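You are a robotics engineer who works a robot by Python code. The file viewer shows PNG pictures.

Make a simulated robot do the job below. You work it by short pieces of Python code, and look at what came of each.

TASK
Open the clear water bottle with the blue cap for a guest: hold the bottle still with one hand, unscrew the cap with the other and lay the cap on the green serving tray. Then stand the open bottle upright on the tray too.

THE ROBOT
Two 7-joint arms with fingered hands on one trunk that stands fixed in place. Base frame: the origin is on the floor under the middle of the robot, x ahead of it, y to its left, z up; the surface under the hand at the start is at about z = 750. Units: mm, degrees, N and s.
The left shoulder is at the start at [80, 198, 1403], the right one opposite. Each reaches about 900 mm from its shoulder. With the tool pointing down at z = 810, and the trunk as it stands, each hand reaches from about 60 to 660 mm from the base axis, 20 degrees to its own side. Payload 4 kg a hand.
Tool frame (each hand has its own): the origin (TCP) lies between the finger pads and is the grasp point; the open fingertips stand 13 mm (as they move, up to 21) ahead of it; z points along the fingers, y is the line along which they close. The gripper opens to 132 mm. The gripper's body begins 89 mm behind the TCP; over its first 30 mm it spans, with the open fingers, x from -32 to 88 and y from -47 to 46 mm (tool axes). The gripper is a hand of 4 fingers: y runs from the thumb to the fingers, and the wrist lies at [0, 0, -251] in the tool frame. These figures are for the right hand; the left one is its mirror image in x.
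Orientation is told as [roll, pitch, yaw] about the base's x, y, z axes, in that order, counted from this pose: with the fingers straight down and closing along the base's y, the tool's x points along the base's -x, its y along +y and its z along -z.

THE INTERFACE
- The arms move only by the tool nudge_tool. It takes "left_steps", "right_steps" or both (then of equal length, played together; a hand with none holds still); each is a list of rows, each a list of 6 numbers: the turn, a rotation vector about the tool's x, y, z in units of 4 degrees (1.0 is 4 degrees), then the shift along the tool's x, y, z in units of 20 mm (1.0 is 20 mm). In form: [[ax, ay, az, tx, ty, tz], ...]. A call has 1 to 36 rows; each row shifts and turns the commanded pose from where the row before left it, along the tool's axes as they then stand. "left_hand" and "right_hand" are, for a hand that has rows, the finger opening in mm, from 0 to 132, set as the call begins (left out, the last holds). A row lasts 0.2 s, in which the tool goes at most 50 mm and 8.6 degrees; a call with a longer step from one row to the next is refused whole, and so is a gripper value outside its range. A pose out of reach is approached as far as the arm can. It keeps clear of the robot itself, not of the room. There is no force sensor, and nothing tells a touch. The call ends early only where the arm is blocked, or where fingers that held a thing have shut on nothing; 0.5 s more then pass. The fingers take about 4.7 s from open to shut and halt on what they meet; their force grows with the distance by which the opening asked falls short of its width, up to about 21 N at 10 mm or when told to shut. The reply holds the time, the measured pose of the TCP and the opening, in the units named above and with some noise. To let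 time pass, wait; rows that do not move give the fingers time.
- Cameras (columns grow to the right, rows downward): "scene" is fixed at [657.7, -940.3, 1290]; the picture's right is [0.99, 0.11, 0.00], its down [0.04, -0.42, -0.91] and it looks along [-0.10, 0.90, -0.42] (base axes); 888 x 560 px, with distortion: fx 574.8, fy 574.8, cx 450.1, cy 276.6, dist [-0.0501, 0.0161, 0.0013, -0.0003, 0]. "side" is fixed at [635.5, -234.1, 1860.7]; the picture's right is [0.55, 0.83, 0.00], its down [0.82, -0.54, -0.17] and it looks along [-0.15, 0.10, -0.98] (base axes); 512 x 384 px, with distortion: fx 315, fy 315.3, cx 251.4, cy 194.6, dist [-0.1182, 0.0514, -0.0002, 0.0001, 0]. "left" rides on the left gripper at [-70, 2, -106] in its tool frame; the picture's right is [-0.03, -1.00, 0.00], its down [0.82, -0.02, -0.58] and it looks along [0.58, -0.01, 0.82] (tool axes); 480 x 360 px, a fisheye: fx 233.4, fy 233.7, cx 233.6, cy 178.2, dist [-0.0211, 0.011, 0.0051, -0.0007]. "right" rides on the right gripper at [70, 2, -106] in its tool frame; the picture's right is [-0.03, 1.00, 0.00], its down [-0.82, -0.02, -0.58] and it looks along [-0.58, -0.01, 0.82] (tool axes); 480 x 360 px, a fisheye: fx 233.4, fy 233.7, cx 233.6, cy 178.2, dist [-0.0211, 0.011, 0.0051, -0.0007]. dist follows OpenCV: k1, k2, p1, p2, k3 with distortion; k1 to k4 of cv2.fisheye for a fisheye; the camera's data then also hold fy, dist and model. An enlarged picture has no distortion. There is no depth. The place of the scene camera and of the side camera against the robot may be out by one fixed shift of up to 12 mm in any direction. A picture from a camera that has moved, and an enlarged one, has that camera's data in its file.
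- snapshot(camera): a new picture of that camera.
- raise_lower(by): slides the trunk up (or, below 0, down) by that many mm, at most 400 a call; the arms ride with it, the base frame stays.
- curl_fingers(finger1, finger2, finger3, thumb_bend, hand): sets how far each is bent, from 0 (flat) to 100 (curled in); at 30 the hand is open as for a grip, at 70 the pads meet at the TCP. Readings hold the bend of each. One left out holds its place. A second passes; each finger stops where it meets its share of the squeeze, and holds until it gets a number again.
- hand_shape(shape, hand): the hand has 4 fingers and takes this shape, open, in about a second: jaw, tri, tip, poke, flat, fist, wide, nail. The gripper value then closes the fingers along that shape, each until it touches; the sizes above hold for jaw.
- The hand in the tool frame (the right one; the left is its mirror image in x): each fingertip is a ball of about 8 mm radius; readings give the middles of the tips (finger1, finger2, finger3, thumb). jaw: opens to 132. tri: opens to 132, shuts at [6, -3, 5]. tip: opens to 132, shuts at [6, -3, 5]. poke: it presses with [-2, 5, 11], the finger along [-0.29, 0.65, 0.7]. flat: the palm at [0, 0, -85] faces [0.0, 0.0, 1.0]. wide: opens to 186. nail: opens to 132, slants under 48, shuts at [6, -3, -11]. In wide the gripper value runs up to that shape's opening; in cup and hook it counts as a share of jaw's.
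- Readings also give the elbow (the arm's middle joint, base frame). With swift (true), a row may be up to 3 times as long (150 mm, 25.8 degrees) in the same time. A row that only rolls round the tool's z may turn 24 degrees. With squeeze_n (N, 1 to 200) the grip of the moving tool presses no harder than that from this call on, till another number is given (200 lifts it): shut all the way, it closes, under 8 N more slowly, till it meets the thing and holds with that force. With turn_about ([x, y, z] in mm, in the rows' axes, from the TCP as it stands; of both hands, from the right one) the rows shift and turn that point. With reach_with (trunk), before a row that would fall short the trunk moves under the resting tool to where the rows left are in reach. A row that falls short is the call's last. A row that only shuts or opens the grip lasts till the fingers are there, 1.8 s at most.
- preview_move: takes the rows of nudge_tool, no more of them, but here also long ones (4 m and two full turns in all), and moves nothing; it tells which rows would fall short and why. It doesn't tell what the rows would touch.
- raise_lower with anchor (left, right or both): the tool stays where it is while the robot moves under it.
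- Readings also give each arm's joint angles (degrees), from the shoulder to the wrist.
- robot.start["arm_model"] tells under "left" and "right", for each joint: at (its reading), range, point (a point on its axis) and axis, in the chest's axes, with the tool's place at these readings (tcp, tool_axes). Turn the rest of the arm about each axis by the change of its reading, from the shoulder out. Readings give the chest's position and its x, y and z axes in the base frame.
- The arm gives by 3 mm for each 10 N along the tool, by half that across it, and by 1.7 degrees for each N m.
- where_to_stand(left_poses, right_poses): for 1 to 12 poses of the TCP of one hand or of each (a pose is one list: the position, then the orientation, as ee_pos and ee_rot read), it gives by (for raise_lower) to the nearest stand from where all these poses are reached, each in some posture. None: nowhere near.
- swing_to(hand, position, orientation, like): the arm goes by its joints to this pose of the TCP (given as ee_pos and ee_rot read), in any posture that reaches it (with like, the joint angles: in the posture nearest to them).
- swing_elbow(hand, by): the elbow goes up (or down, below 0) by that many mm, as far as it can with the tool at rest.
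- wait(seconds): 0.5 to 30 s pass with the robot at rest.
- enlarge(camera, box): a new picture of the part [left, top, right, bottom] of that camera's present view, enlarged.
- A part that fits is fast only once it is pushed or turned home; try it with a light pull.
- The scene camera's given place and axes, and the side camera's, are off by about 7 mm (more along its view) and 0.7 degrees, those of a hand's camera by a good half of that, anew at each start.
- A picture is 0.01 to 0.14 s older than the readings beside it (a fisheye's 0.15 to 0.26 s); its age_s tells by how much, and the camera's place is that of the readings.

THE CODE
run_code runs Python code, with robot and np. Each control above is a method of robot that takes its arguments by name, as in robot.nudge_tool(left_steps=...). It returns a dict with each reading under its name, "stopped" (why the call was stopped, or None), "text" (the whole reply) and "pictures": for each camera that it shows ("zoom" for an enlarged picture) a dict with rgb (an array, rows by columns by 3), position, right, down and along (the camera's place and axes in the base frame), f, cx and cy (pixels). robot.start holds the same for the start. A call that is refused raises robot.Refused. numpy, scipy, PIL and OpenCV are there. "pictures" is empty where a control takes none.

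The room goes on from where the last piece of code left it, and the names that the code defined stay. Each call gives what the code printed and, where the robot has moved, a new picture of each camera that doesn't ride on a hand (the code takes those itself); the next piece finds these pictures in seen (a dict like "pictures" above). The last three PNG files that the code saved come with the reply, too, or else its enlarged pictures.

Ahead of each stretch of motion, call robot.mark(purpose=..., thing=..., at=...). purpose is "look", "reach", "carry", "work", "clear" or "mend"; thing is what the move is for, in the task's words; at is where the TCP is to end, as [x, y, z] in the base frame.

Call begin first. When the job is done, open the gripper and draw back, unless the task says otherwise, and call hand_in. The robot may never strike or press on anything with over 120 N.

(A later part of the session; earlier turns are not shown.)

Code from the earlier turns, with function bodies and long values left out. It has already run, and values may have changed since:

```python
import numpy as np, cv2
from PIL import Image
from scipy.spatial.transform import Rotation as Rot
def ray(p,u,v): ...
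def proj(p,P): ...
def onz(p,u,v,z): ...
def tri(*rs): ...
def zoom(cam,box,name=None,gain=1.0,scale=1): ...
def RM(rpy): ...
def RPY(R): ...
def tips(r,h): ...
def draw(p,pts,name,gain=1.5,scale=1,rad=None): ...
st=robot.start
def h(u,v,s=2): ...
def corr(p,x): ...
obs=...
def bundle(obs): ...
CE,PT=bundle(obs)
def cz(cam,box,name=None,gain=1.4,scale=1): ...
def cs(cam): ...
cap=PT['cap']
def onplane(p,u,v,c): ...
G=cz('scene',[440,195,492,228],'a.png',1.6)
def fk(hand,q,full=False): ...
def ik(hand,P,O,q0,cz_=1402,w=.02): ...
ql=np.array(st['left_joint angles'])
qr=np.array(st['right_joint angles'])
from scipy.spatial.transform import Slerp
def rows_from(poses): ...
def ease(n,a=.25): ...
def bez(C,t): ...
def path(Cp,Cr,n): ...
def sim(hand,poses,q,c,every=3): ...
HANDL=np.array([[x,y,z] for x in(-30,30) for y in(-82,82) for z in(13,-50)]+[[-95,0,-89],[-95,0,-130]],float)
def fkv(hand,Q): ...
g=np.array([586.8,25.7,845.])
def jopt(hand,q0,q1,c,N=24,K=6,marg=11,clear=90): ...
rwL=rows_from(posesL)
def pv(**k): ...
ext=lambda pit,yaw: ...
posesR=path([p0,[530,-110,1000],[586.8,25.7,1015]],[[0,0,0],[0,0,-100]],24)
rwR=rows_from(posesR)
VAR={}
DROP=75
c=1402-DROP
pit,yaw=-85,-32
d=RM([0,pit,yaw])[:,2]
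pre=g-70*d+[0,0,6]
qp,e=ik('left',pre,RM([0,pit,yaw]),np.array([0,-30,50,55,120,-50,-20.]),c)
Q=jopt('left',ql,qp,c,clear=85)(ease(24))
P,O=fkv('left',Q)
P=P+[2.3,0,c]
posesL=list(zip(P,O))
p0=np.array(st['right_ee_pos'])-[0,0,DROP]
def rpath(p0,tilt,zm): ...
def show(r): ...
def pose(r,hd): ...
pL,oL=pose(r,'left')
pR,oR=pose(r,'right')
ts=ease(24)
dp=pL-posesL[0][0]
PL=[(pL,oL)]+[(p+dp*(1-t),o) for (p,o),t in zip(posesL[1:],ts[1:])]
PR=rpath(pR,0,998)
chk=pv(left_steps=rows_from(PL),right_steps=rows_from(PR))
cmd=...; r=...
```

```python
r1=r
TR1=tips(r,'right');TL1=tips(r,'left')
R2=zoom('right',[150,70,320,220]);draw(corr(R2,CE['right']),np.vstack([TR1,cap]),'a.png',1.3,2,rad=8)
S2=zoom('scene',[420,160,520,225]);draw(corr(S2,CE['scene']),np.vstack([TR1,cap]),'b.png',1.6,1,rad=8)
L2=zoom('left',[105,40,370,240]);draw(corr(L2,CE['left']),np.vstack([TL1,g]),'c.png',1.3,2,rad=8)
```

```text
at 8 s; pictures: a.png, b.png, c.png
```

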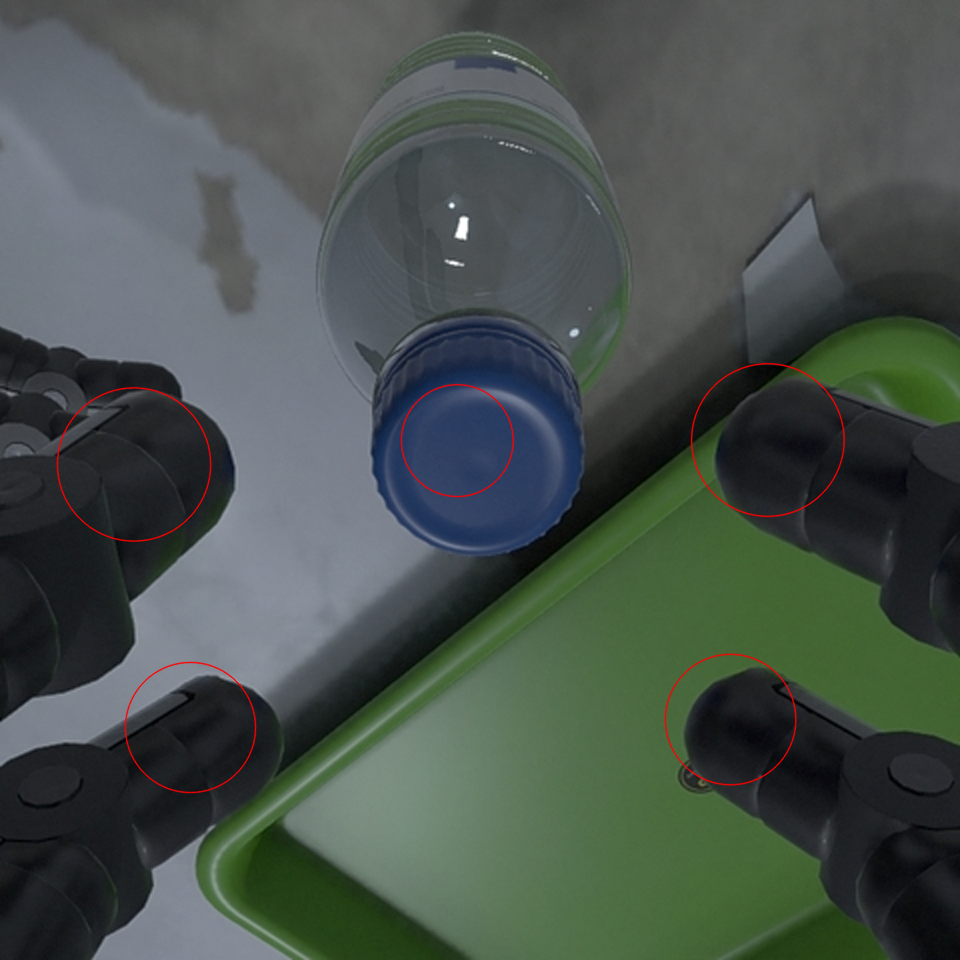

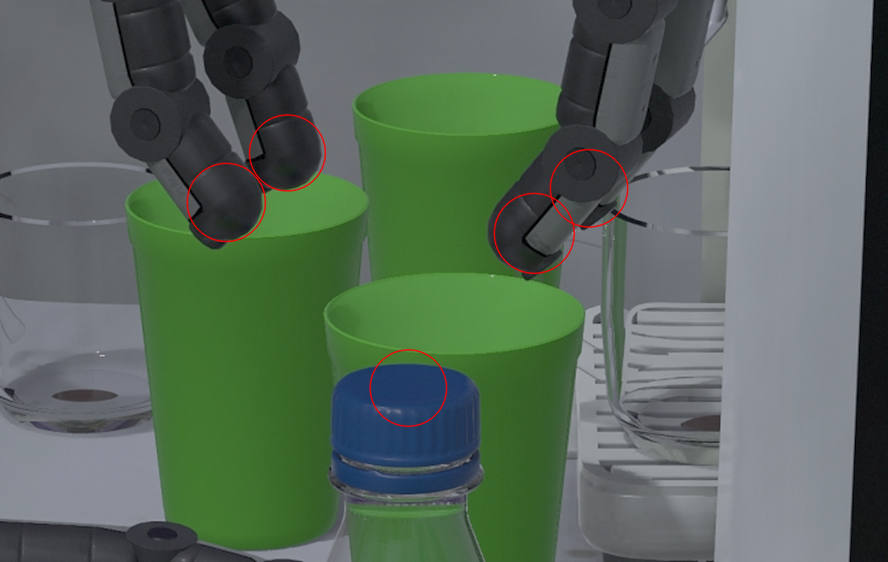

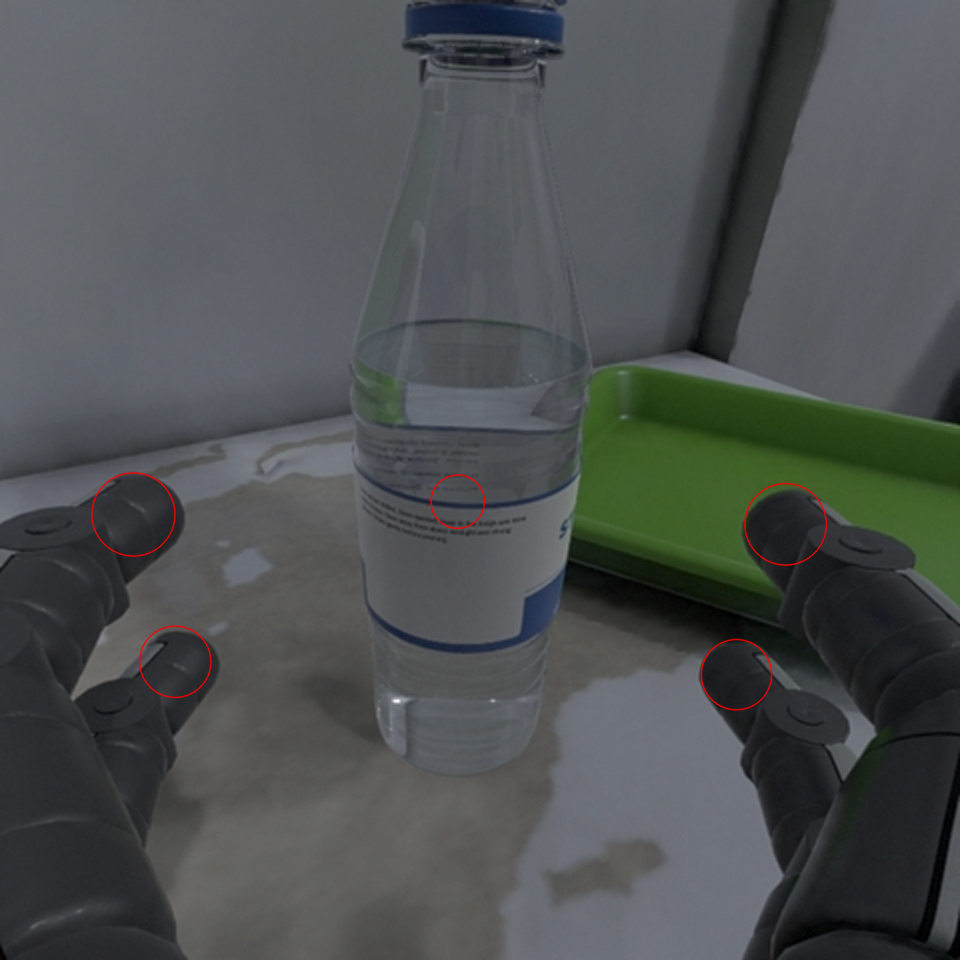

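```python
def near(p,cam,TT,uv):
    q=proj(corr(p,CE[cam]),TT); return TT[np.argmin(np.linalg.norm(q-uv,axis=1))]
o2=list(obs)
for uv in [(158,468),(215,742),(793,455),(750,733)]: o2.append(('right',R2,near(R2,'right',TR1,h(*uv)),h(*uv),2.5))
for uv in [(224,204),(285,152),(529,234)]: o2.append(('scene',S2,near(S2,'scene',TR1,uv),uv,3))
for uv in [(139,516),(182,666),(788,529),(736,677)]: o2.append(('left',L2,near(L2,'left',TL1,h(*uv)),h(*uv),2))
o2+=[('right',R2,'cap',h(479,458),1),('right',R2,'stk',h(699,776),1),('right',R2,'blob',h(226,240),2.5),('scene',S2,'cap',(406,387),1.5)]
CE,PT=bundle(o2)
cap=PT['cap']
L2c=corr(L2,CE['left'])
for a,b in [((403,42),(565,48)),((355,470),(582,470)),((377,700),(543,700))]:
    A_,B_=onplane(L2c,*h(*a),cap),onplane(L2c,*h(*b),cap);print((A_+B_)/2,np.linalg.norm(A_-B_))
Gc=cz('scene',[440,195,492,228])
for uv in [(305,280),(568,280),(305,297),(568,297),(302,330),(575,330),(308,185),(566,185)]: print(onplane(Gc,*uv,cap))
```

```text
b2 [639.2 204.6 752.5] [1.2 1.5 2.2]
b3 [688.8  89.2 752.1] [0.8 0.9 1.1]
blob [505.8  18.9 749.4] [1.  1.  1.9]
cap [587.   24.7 966.4] [0.3 0.3 0.4]
cor [ 299.9 -447.8  751.6] [0.8 0.9 1.3]
stk [ 612.5 -233.2  753.3] [0.6 0.6 1. ]
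[[2.82, 4.1, -22.12, -0.45, -0.04, 0.54], [-3.22, 3.59, -4.31, -0.02, 0.25, -0.06], [-1.58, -0.15, -4.0, 0.32, 0.42, 0.27], [-2.14, -1.52, 2.3, -0.15, 0.26, -0.36]]
[ 0.5 -0.3 -0.7  0.2  0.5  1.  -0.   0.1 -0.4 -0.2  0.1  0.5 -0.1  0.6
 -0.6 -0.1  0.3 -0.   0.1 -1.1  0.1  0.4 -0.6  0.8  0.1 -0.2  0.1 -0.5
  0.5  0.6 -0.4  0.2  0.6 -0.1  0.3 -0.2 -0.6 -0.   0.1  0.2  0.  -0.4
  0.7  0.9  0.5  0.3  0.5 -0.  -1.1  0.3  0.3  0.2 -1.2 -0.2 -1.  -0.2
  1.   0.   0.4 -0.7  0.3  0.7 -0.3  0.1 -0.3  0.3  0.3  1.7 -0.8 -0.9
  0.1 -0.   0.2 -0.3  0.1 -0.7  0.1  0.1  1.  -0.4 -0.1  0.6 -0.6 -0.5
 -0.8 -0.6  0.1 -0.5 -0.1 -0.6  0.3 -1.  -0.2  0.2  0.3  0.1  0.4  0.6
 -2.5 -0.9 -0.1  1.1 -0.5  0.5 -0.5 -0.   0.5 -0.1 -0.6 -0.1 -1.1  1.1
  1.4  0.9 -0.9 -0.6  0.7 -0.5  0.9 -1.2]
[586.   23.2 946.7] 32.38833475435335
[586.   23.2 855.5] 66.1573157619548
[585.9  23.1 759.7] 64.38254297639902
[571.1  23.5 953.7]
[602.3  25.9 953.7]
[571.1  23.5 951.6]
[602.4  25.9 951.6]
[570.8  23.4 947.5]
[603.2  25.9 947.5]
[571.5  23.5 965.6]
[602.   25.8 965.6]
at 8 s; pictures: 062_zoom.png
```

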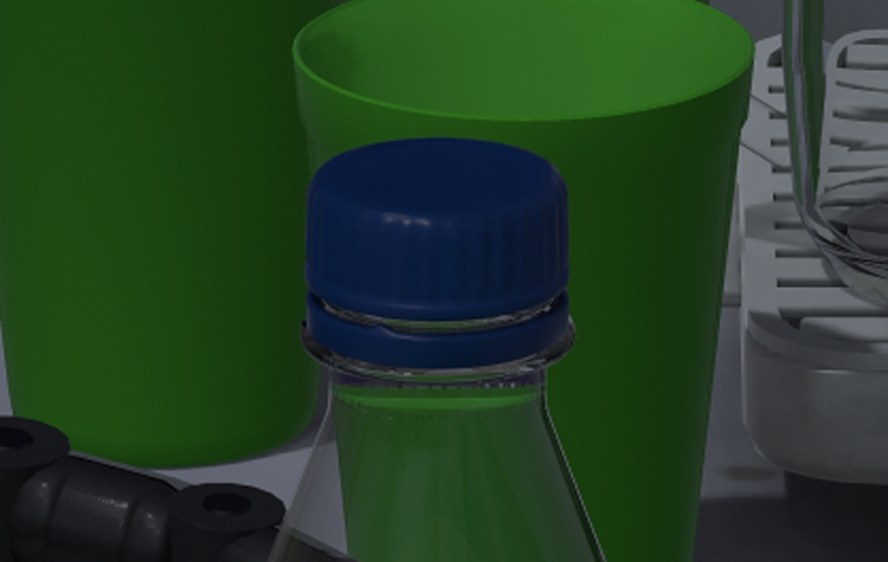

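```python
def line(a,b,n,aa=.3):
    sl=Slerp([0,1],Rot.from_matrix([a[1],b[1]]))
    return [(a[0]*(1-t)+b[0]*t,sl(t).as_matrix()) for t in ease(n,aa)]
Z6=[0.]*6
OG=RM([0,pit,yaw]);d=OG[:,2]
gL=np.array([586.6,24.0,843])-3*d
robot.mark(purpose='reach',thing='the water bottle',at=[float(a) for a in gL])
PL=line(cmd['left'],(gL,OG),7)
r=robot.nudge_tool(left_steps=rows_from(PL),left_hand=88);cmd['left']=PL[-1];show(r)
if r['stopped'] is None and np.linalg.norm(pose(r,'left')[0]-gL)<3:
    r=robot.nudge_tool(left_steps=[Z6],left_hand=45);show(r)
Gc=cz('scene',[440,195,492,228],'a.png',1.6)
Hc=cz('scene',[380,160,540,325],'b.png',1.6)
Rc=cs('right');draw(Rc,[cap],'c.png',1.2,2,rad=15.5)
```

```text
stopped None t 9.4 chest [2.1, 0.8, 1356.9]
left [583.2, 25.4, 845.2] [-1.3, -85.1, -30.7] w 87.6 q [-7.8, -12.2, 24.7, 50.6, 138.9, -37.1, -36.7]
   tips [[-17.7, 52.4, 5.7], [17.8, 51.8, 5.8], [18.0, -52.1, 6.8], [-17.6, -52.5, 5.5]] [43.0, 43.0, 43.0, 44.0]
right [586.7, 25.2, 1013.4] [0.4, -0.1, -104.9] w 50.1 q [-23.9, 30.1, 38.2, 43.9, 120.8, 146.4, 159.7]
   tips [[18.3, 33.5, 6.4], [-18.1, 33.5, 5.8], [-17.8, -32.8, 5.4], [17.7, -32.8, 4.4]] [55.0, 55.0, 55.0, 54.0]
stopped None t 11.1 chest [2.0, 0.9, 1356.9]
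left [583.4, 25.8, 845.4] [-0.6, -85.0, -31.3] w 53.8 q [-7.8, -12.3, 24.8, 50.6, 138.8, -37.1, -36.6]
   tips [[-17.9, 32.5, 5.1], [17.4, 33.8, 4.4], [18.1, -34.1, 5.3], [-17.9, -34.8, 5.4]] [55.0, 54.0, 54.0, 53.0]
right [586.7, 25.3, 1013.5] [0.4, -0.1, -104.9] w 50.1 q [-23.9, 30.1, 38.2, 43.9, 120.8, 146.4, 159.7]
   tips [[18.3, 33.5, 6.4], [-18.1, 33.5, 5.8], [-17.8, -32.8, 5.4], [17.7, -32.8, 4.4]] [55.0, 55.0, 55.0, 54.0]
at 11 s; pictures: scene, side, a.png, b.png, c.png
```

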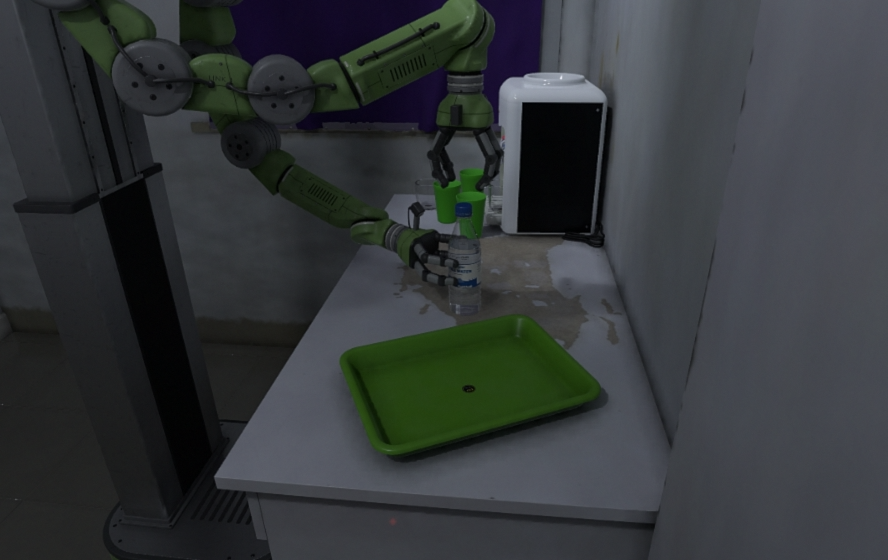

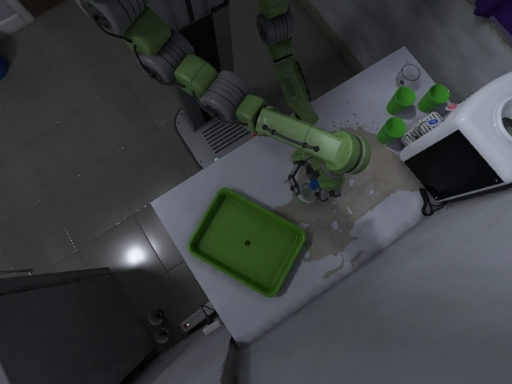

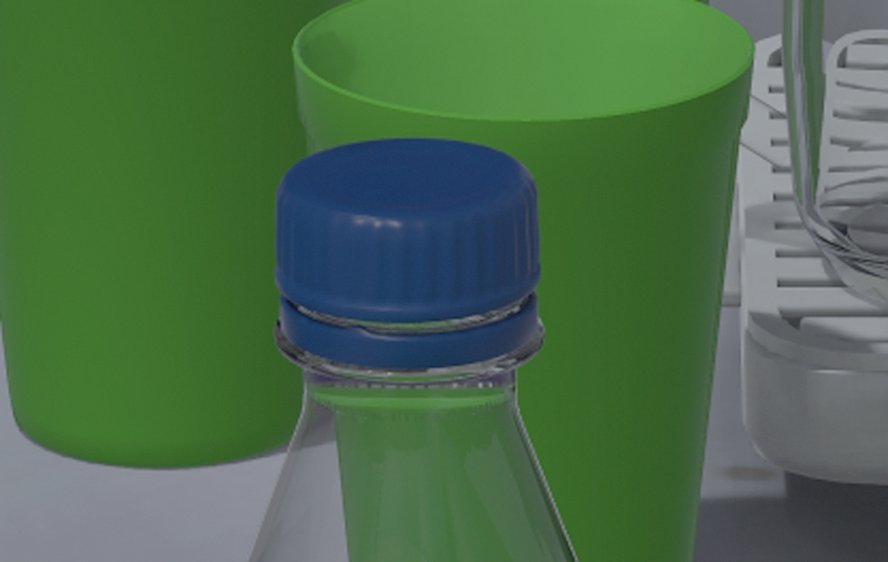

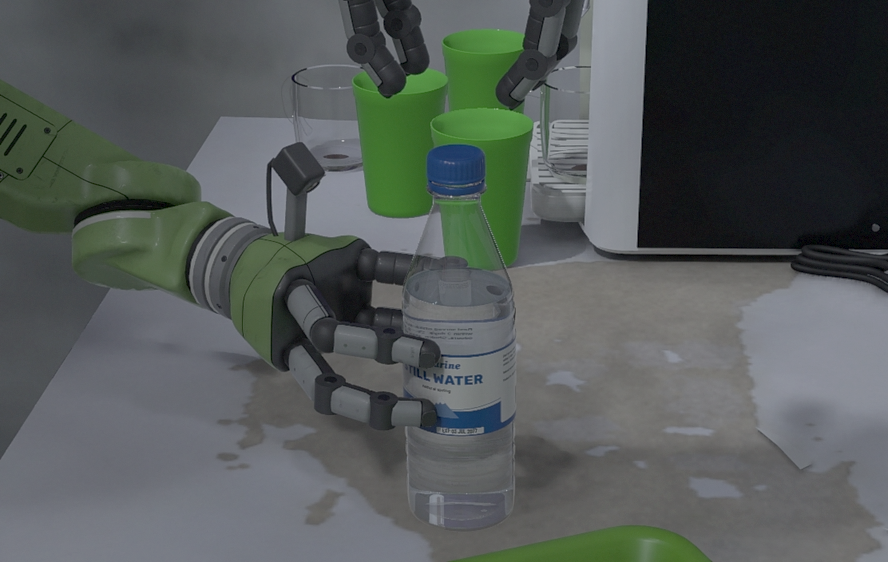

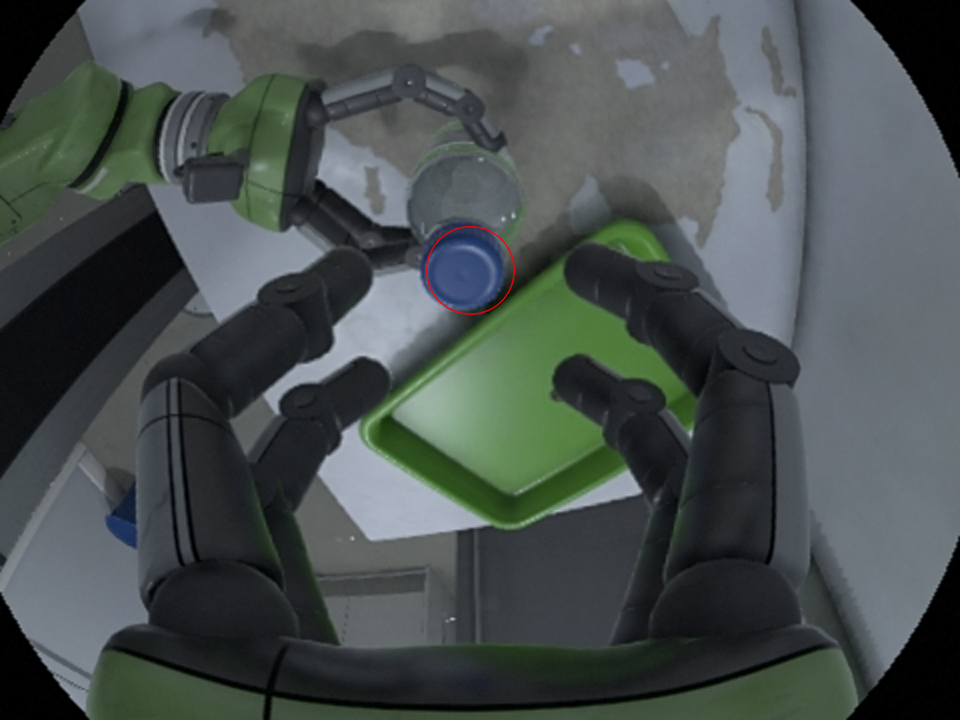

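```python
r2=r
L3=cz('left',[105,40,370,280]);draw(L3,tips(r,'left'),'a.png',1.4,2,rad=8)
R3=cz('right',[140,20,300,170]);draw(R3,np.vstack([tips(r,'left'),cap]),'b.png',1.4,2,rad=8)
Z5=cz('scene',[400,185,540,325],'c.png',1.6)
```

```text
at 11 s; pictures: a.png, b.png, c.png
```

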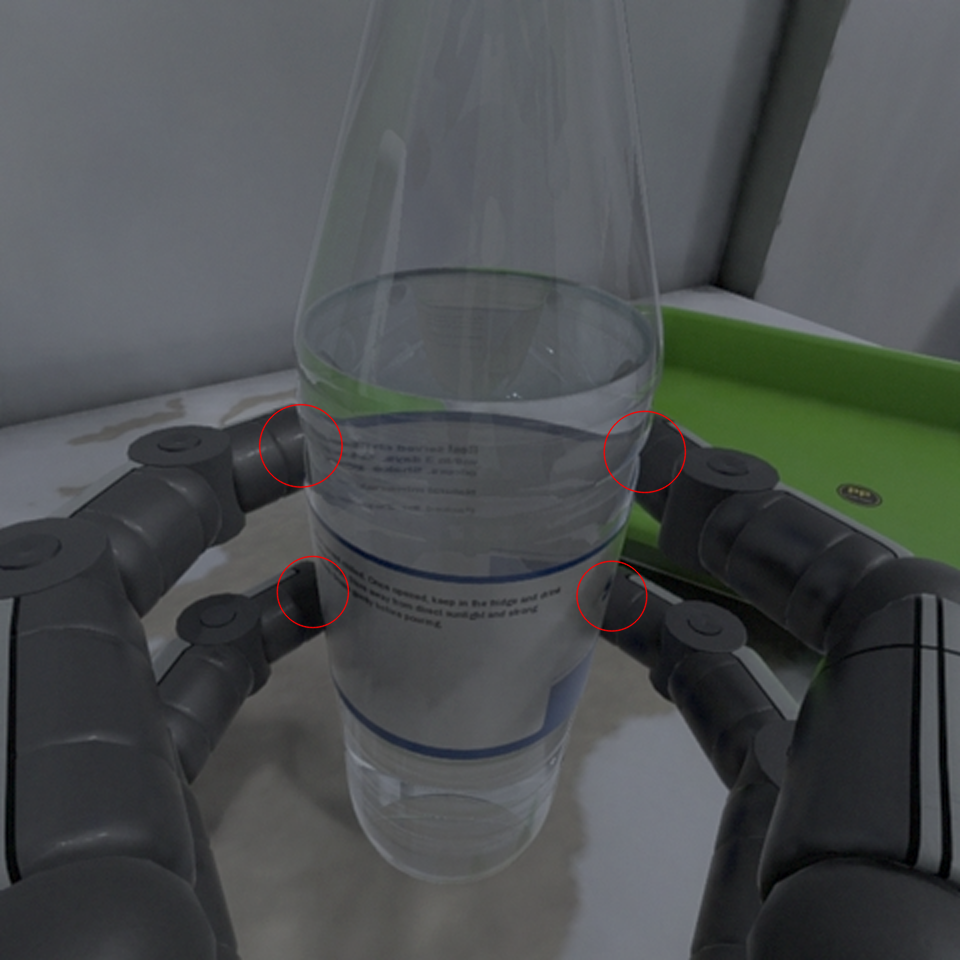

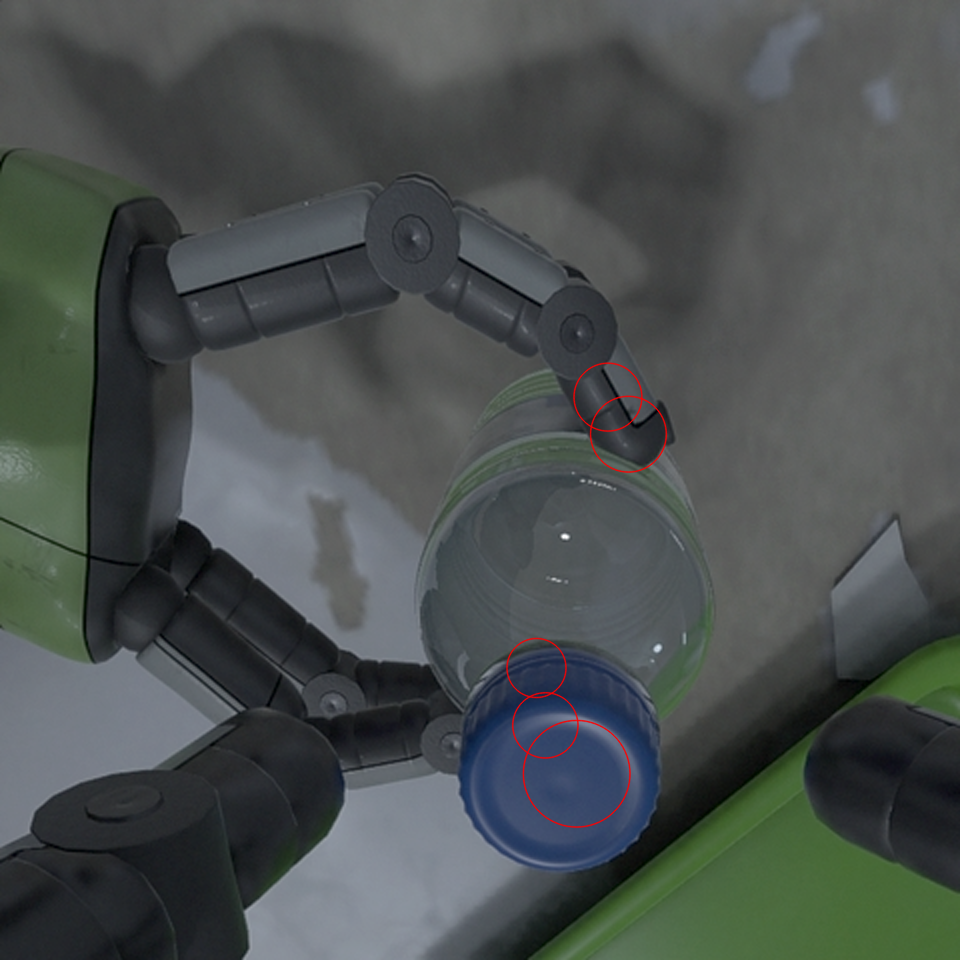

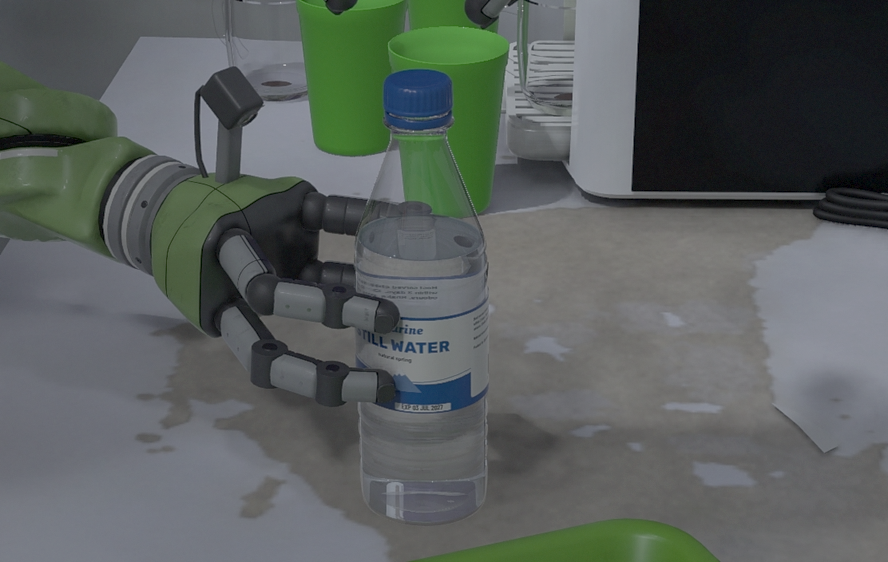

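```python
cap2,e=tri(ray(R3,*h(560,783)),ray(Gc,407,176));print(cap2,e)
tgt=np.array([cap2[0],cap2[1]-.3,965.0])
off=np.array([-.2,-.5,1.4]) # measured minus commanded
robot.mark(purpose='reach',thing='the blue cap',at=[float(a) for a in tgt])
YAW0=-101
PR=line(cmd['right'],(tgt-off,RM([0,0,YAW0])),6)
chk=pv(right_steps=rows_from(PR)+[[0,0,-20,0,0,0]]*4);print(chk)
if chk==['every row is in reach']:
    r=robot.nudge_tool(right_steps=rows_from(PR),right_hand=34);cmd['right']=PR[-1];show(r)
    Gc=cz('scene',[430,185,502,231],'a.png',1.6)
    R4=cz('right',[150,90,320,240]);draw(R4,np.vstack([tips(r,'right'),tips(r,'right').mean(0)+[0,0,6.5]]),'b.png',1.4,2,rad=8)
```

```text
[583.7  23.9 966.8] [0.48457756850843736, 0.48457756850831896]
['every row is in reach']
stopped None t 12.7 chest [2.0, 1.0, 1356.9]
left [583.3, 25.8, 845.4] [-0.6, -85.1, -31.5] w 54.2 q [-7.8, -12.3, 24.8, 50.6, 138.8, -37.1, -36.6]
   tips [[-17.9, 34.0, 5.0], [18.1, 34.0, 4.4], [18.1, -34.1, 5.3], [-17.9, -34.8, 5.4]] [55.0, 54.0, 54.0, 53.0]
right [583.8, 23.7, 965.0] [-0.1, -0.1, -100.9] w 32.0 q [-23.9, 29.5, 30.5, 47.7, 127.8, 137.5, 162.6]
   tips [[17.4, 25.6, 5.2], [-17.6, 24.7, 5.1], [-17.7, -24.8, 4.8], [17.9, -25.2, 5.7]] [60.0, 60.0, 60.0, 60.0]
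at 13 s; pictures: scene, side, a.png, b.png
```

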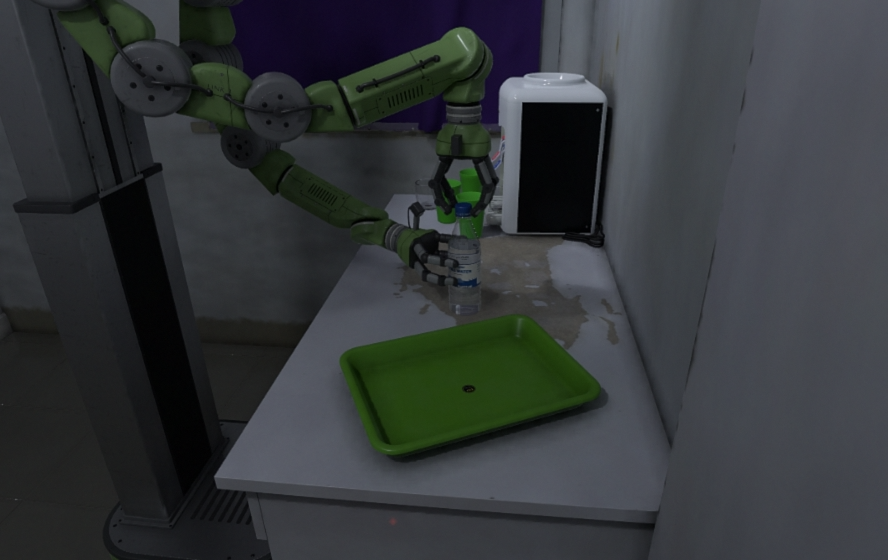

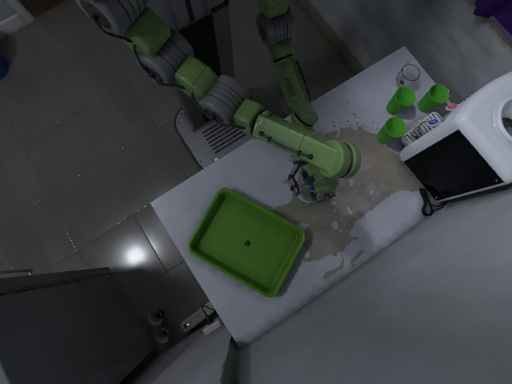

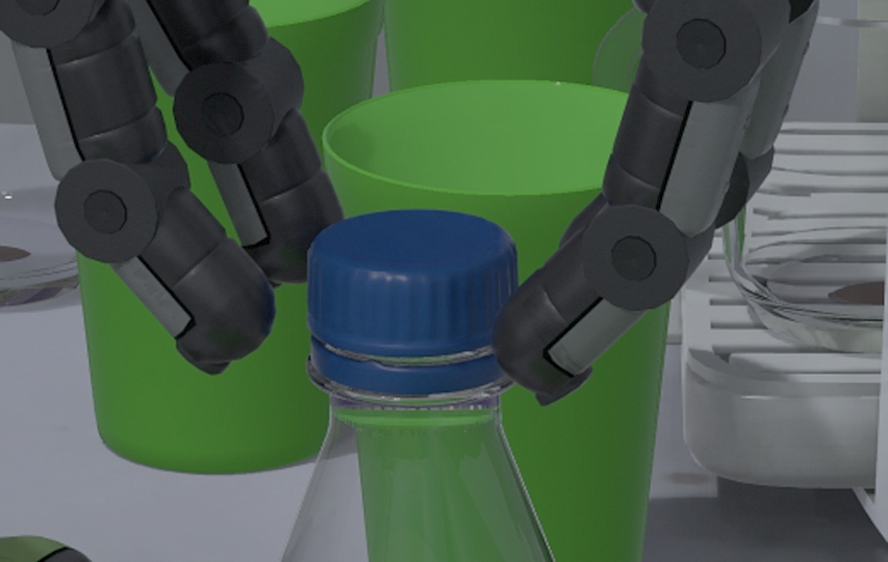

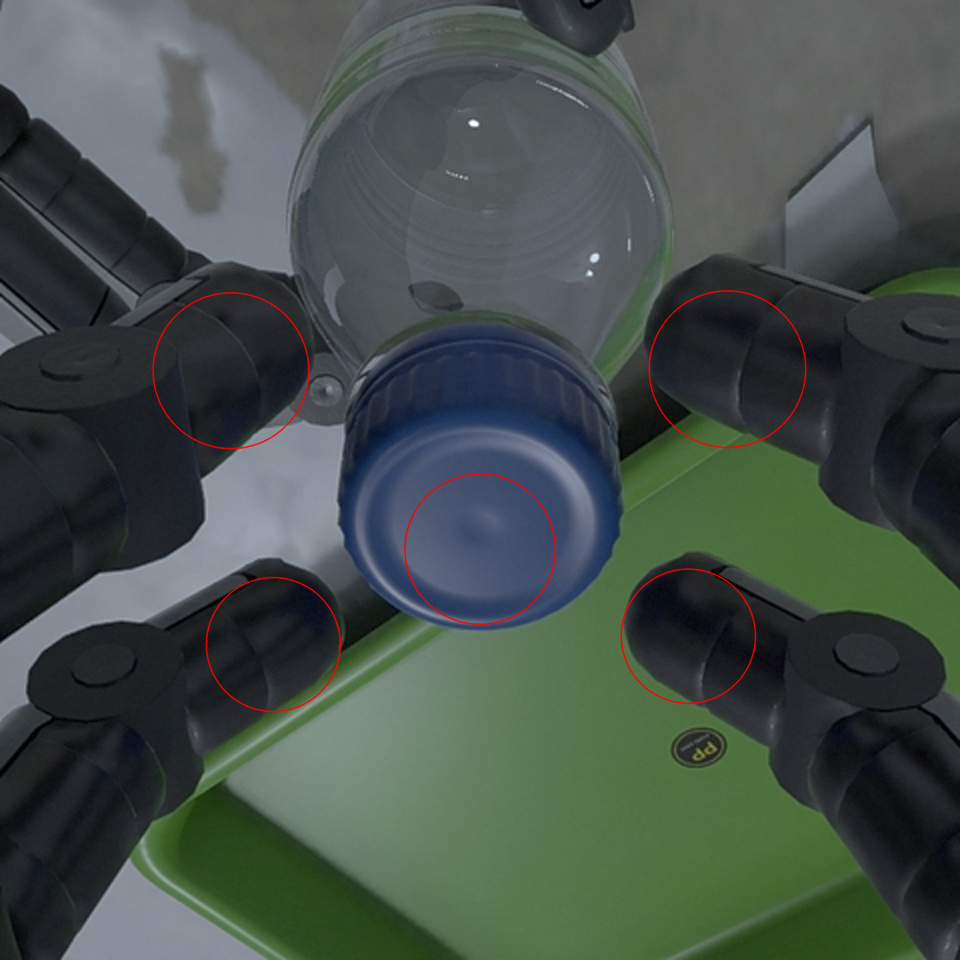

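```python
r=robot.nudge_tool(right_steps=[Z6],right_hand=0);show(r)
def look():
    global Gc,R4,Z5
    Gc=cz('scene',[430,185,502,231],'a.png',1.6)
    R4=cz('right',[150,90,320,240],'b.png',1.4,2)
    Z5=cz('scene',[400,185,540,325],'c.png',1.6)
look()
```

```text
stopped None t 15.2 chest [2.5, 0.8, 1356.9]
left [583.5, 24.7, 845.4] [-1.6, -85.1, -30.5] w 54.2 q [-7.7, -12.4, 24.9, 50.7, 138.6, -37.2, -36.3]
   tips [[-17.9, 34.0, 5.0], [18.1, 34.0, 4.4], [18.1, -34.1, 5.3], [-17.9, -34.8, 5.4]] [55.0, 54.0, 54.0, 53.0]
right [584.3, 24.9, 963.5] [0.0, -0.2, -100.8] w 3.5 q [-23.9, 29.5, 30.5, 47.7, 127.7, 137.5, 162.5]
   tips [[18.0, 7.0, 4.1], [-18.1, 9.5, 5.3], [-18.2, -9.7, 5.9], [19.3, -3.8, 3.3]] [71.0, 69.0, 69.0, 71.0]
at 15 s; pictures: scene, side, a.png, b.png, c.png
```

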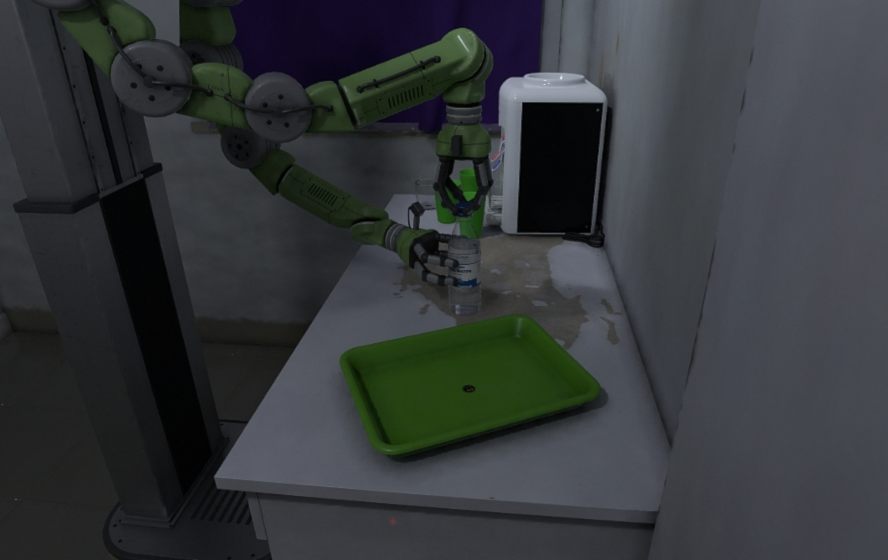

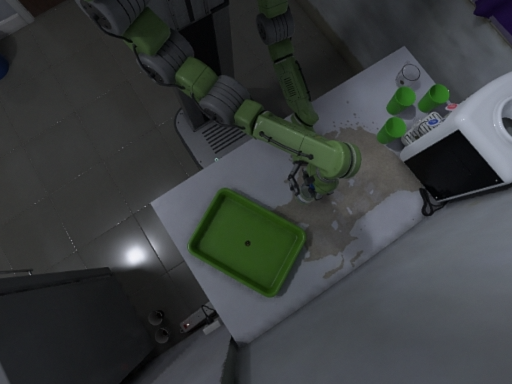

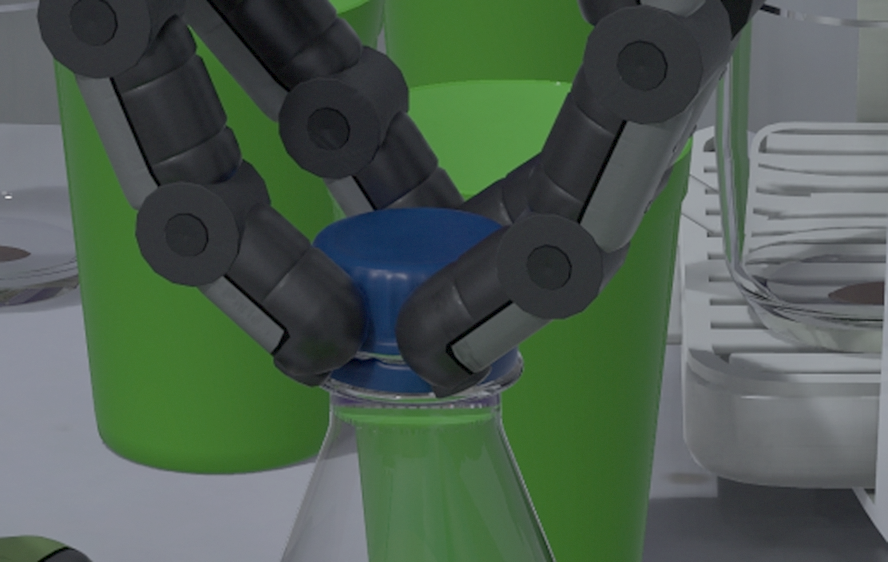

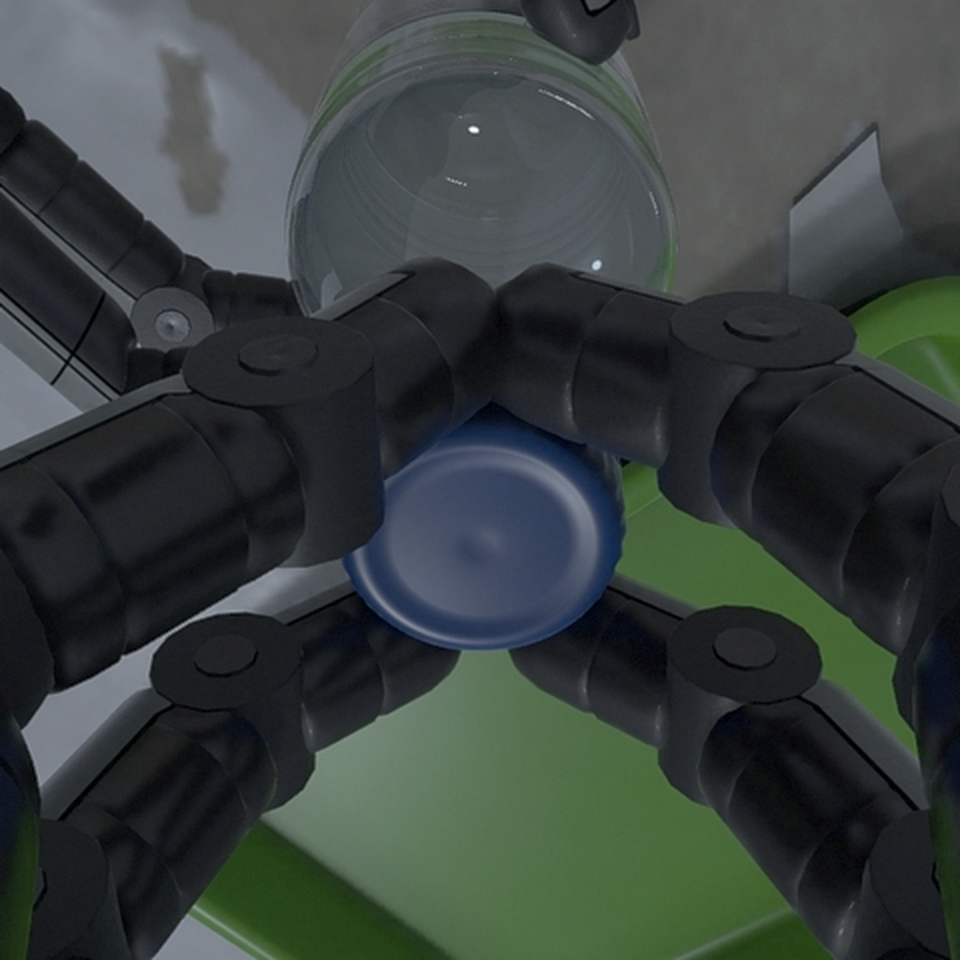

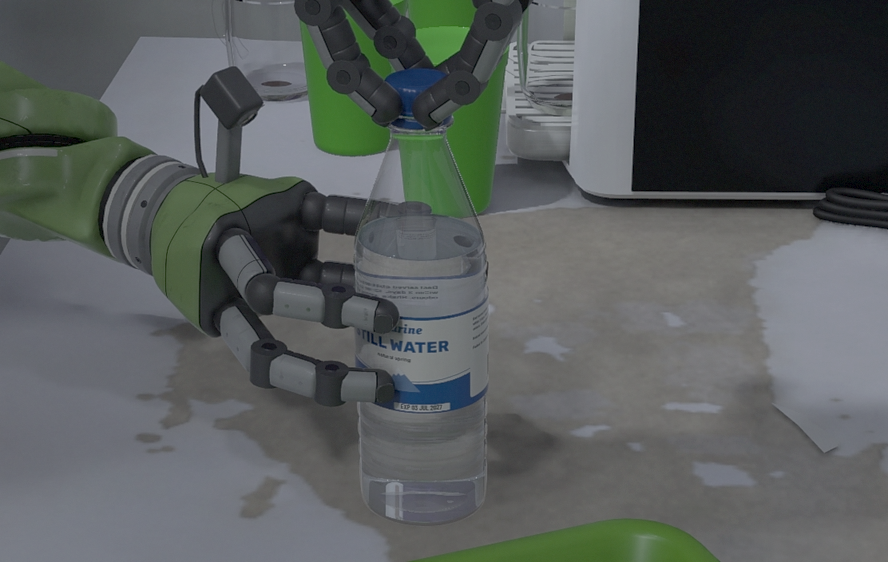

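```python
G0=Gc;R40=R4;Z50=Z5
def turn(deg,n,rise,aa=.3):
    t=np.diff(ease(n,aa))
    rows=[[0,0,float(-deg*k/4),0,0,float(-rise*k/20)] for k in t]
    r=robot.nudge_tool(right_steps=rows)
    p,o=cmd['right'];cmd['right']=(p+[0,0,rise],Rot.from_euler('z',deg,degrees=True).as_matrix()@o)
    show(r);return r
robot.mark(purpose='work',thing='unscrew the blue cap',at=[float(a) for a in tgt+[0,0,2]])
r=turn(90,8,.7)
look()
```

```text
stopped None t 17.2 chest [2.5, 0.8, 1356.9]
left [583.2, 24.3, 845.3] [2.0, -85.1, -33.9] w 54.4 q [-7.9, -12.4, 24.8, 50.8, 138.9, -36.9, -37.0]
   tips [[-18.0, 32.8, 3.7], [18.1, 34.0, 4.4], [18.1, -34.1, 5.3], [-17.9, -34.8, 5.4]] [55.0, 54.0, 54.0, 53.0]
right [583.9, 26.3, 965.3] [-0.1, -0.1, -10.6] w 0.0 q [-24.0, 26.2, 41.4, 36.9, 131.8, 131.6, 76.6]
   tips [[18.2, 9.8, 5.3], [-18.5, -0.6, 2.8], [-18.5, -6.7, 4.0], [22.5, 5.1, -0.7]] [69.0, 74.0, 71.0, 76.0]
at 17 s; pictures: scene, side, a.png, b.png, c.png
```

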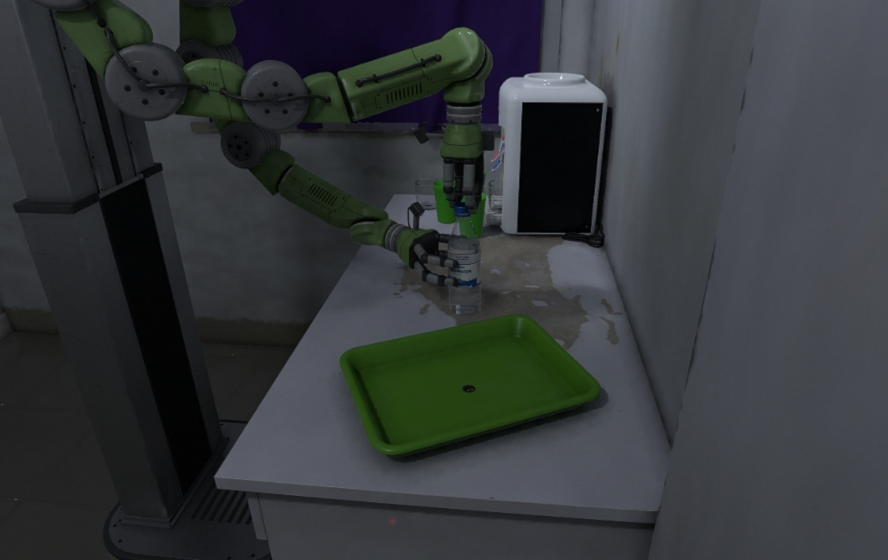

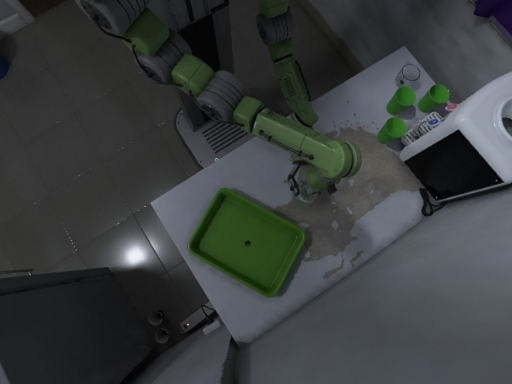

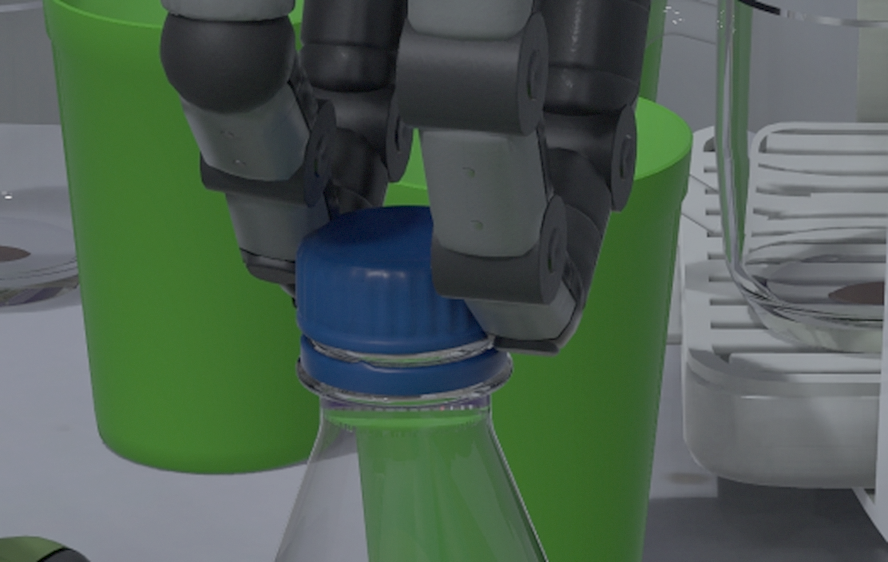

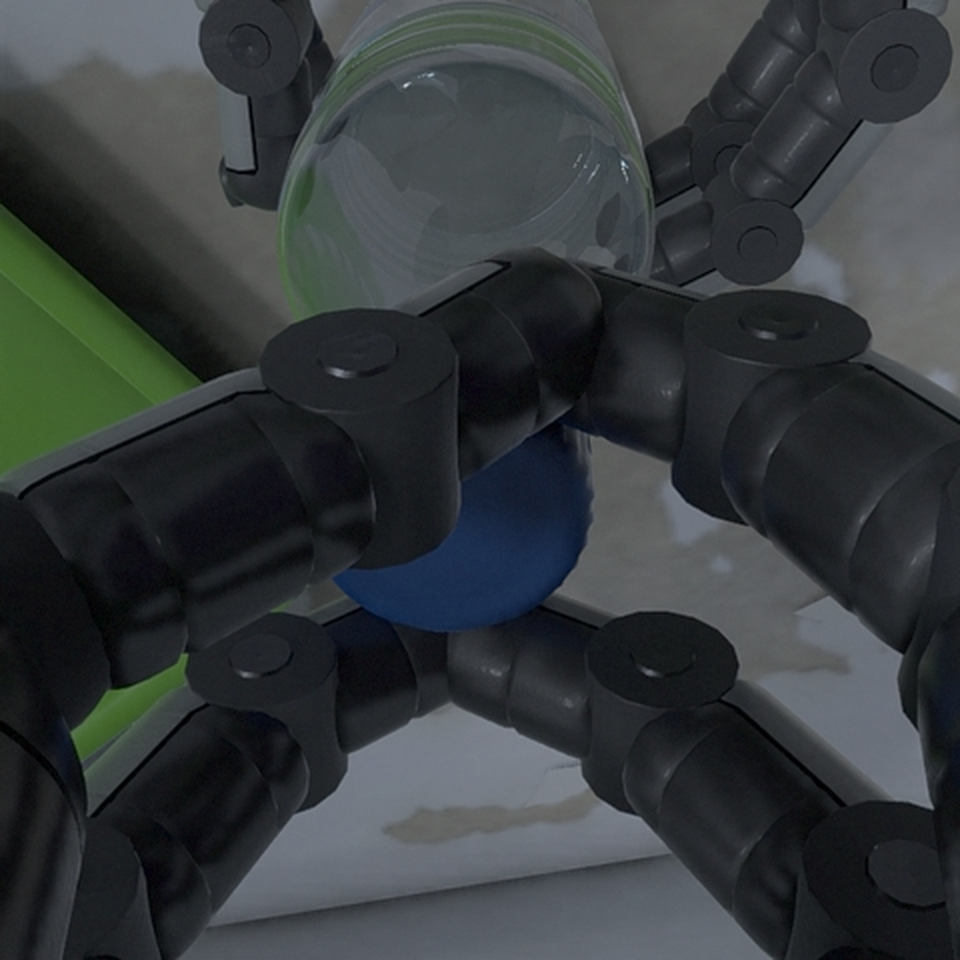

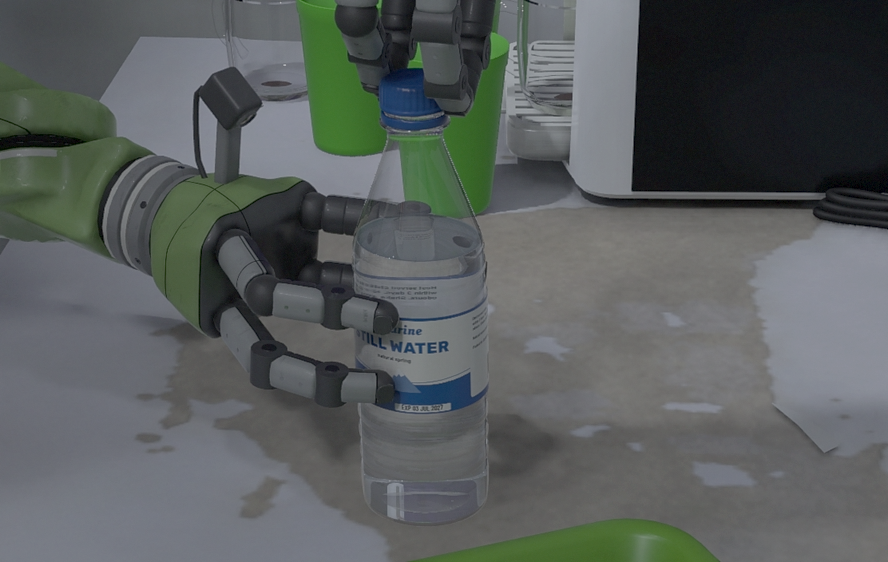

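```python
G1=Gc
Gn=cz('scene',[440,195,492,228])
def crop(p,b,s=3,gain=1.7):
    im=np.clip(255*(p['rgb']/255.)**(1/gain),0,255).astype(np.uint8)[b[1]:b[3],b[0]:b[2]]
    return cv2.resize(im,None,fx=s,fy=s,interpolation=cv2.INTER_CUBIC)
Image.fromarray(np.hstack([crop(G,[280,110,600,420],2),crop(Gn,[236,110,556,420],2)])).save('a.png')
Sd=cz('side',[285,160,345,205],'b.png',1.6,2)
Lc=cs('left');draw(Lc,[cap],'c.png',1.3,2)
```

```text
at 17 s; pictures: a.png, b.png, c.png
```

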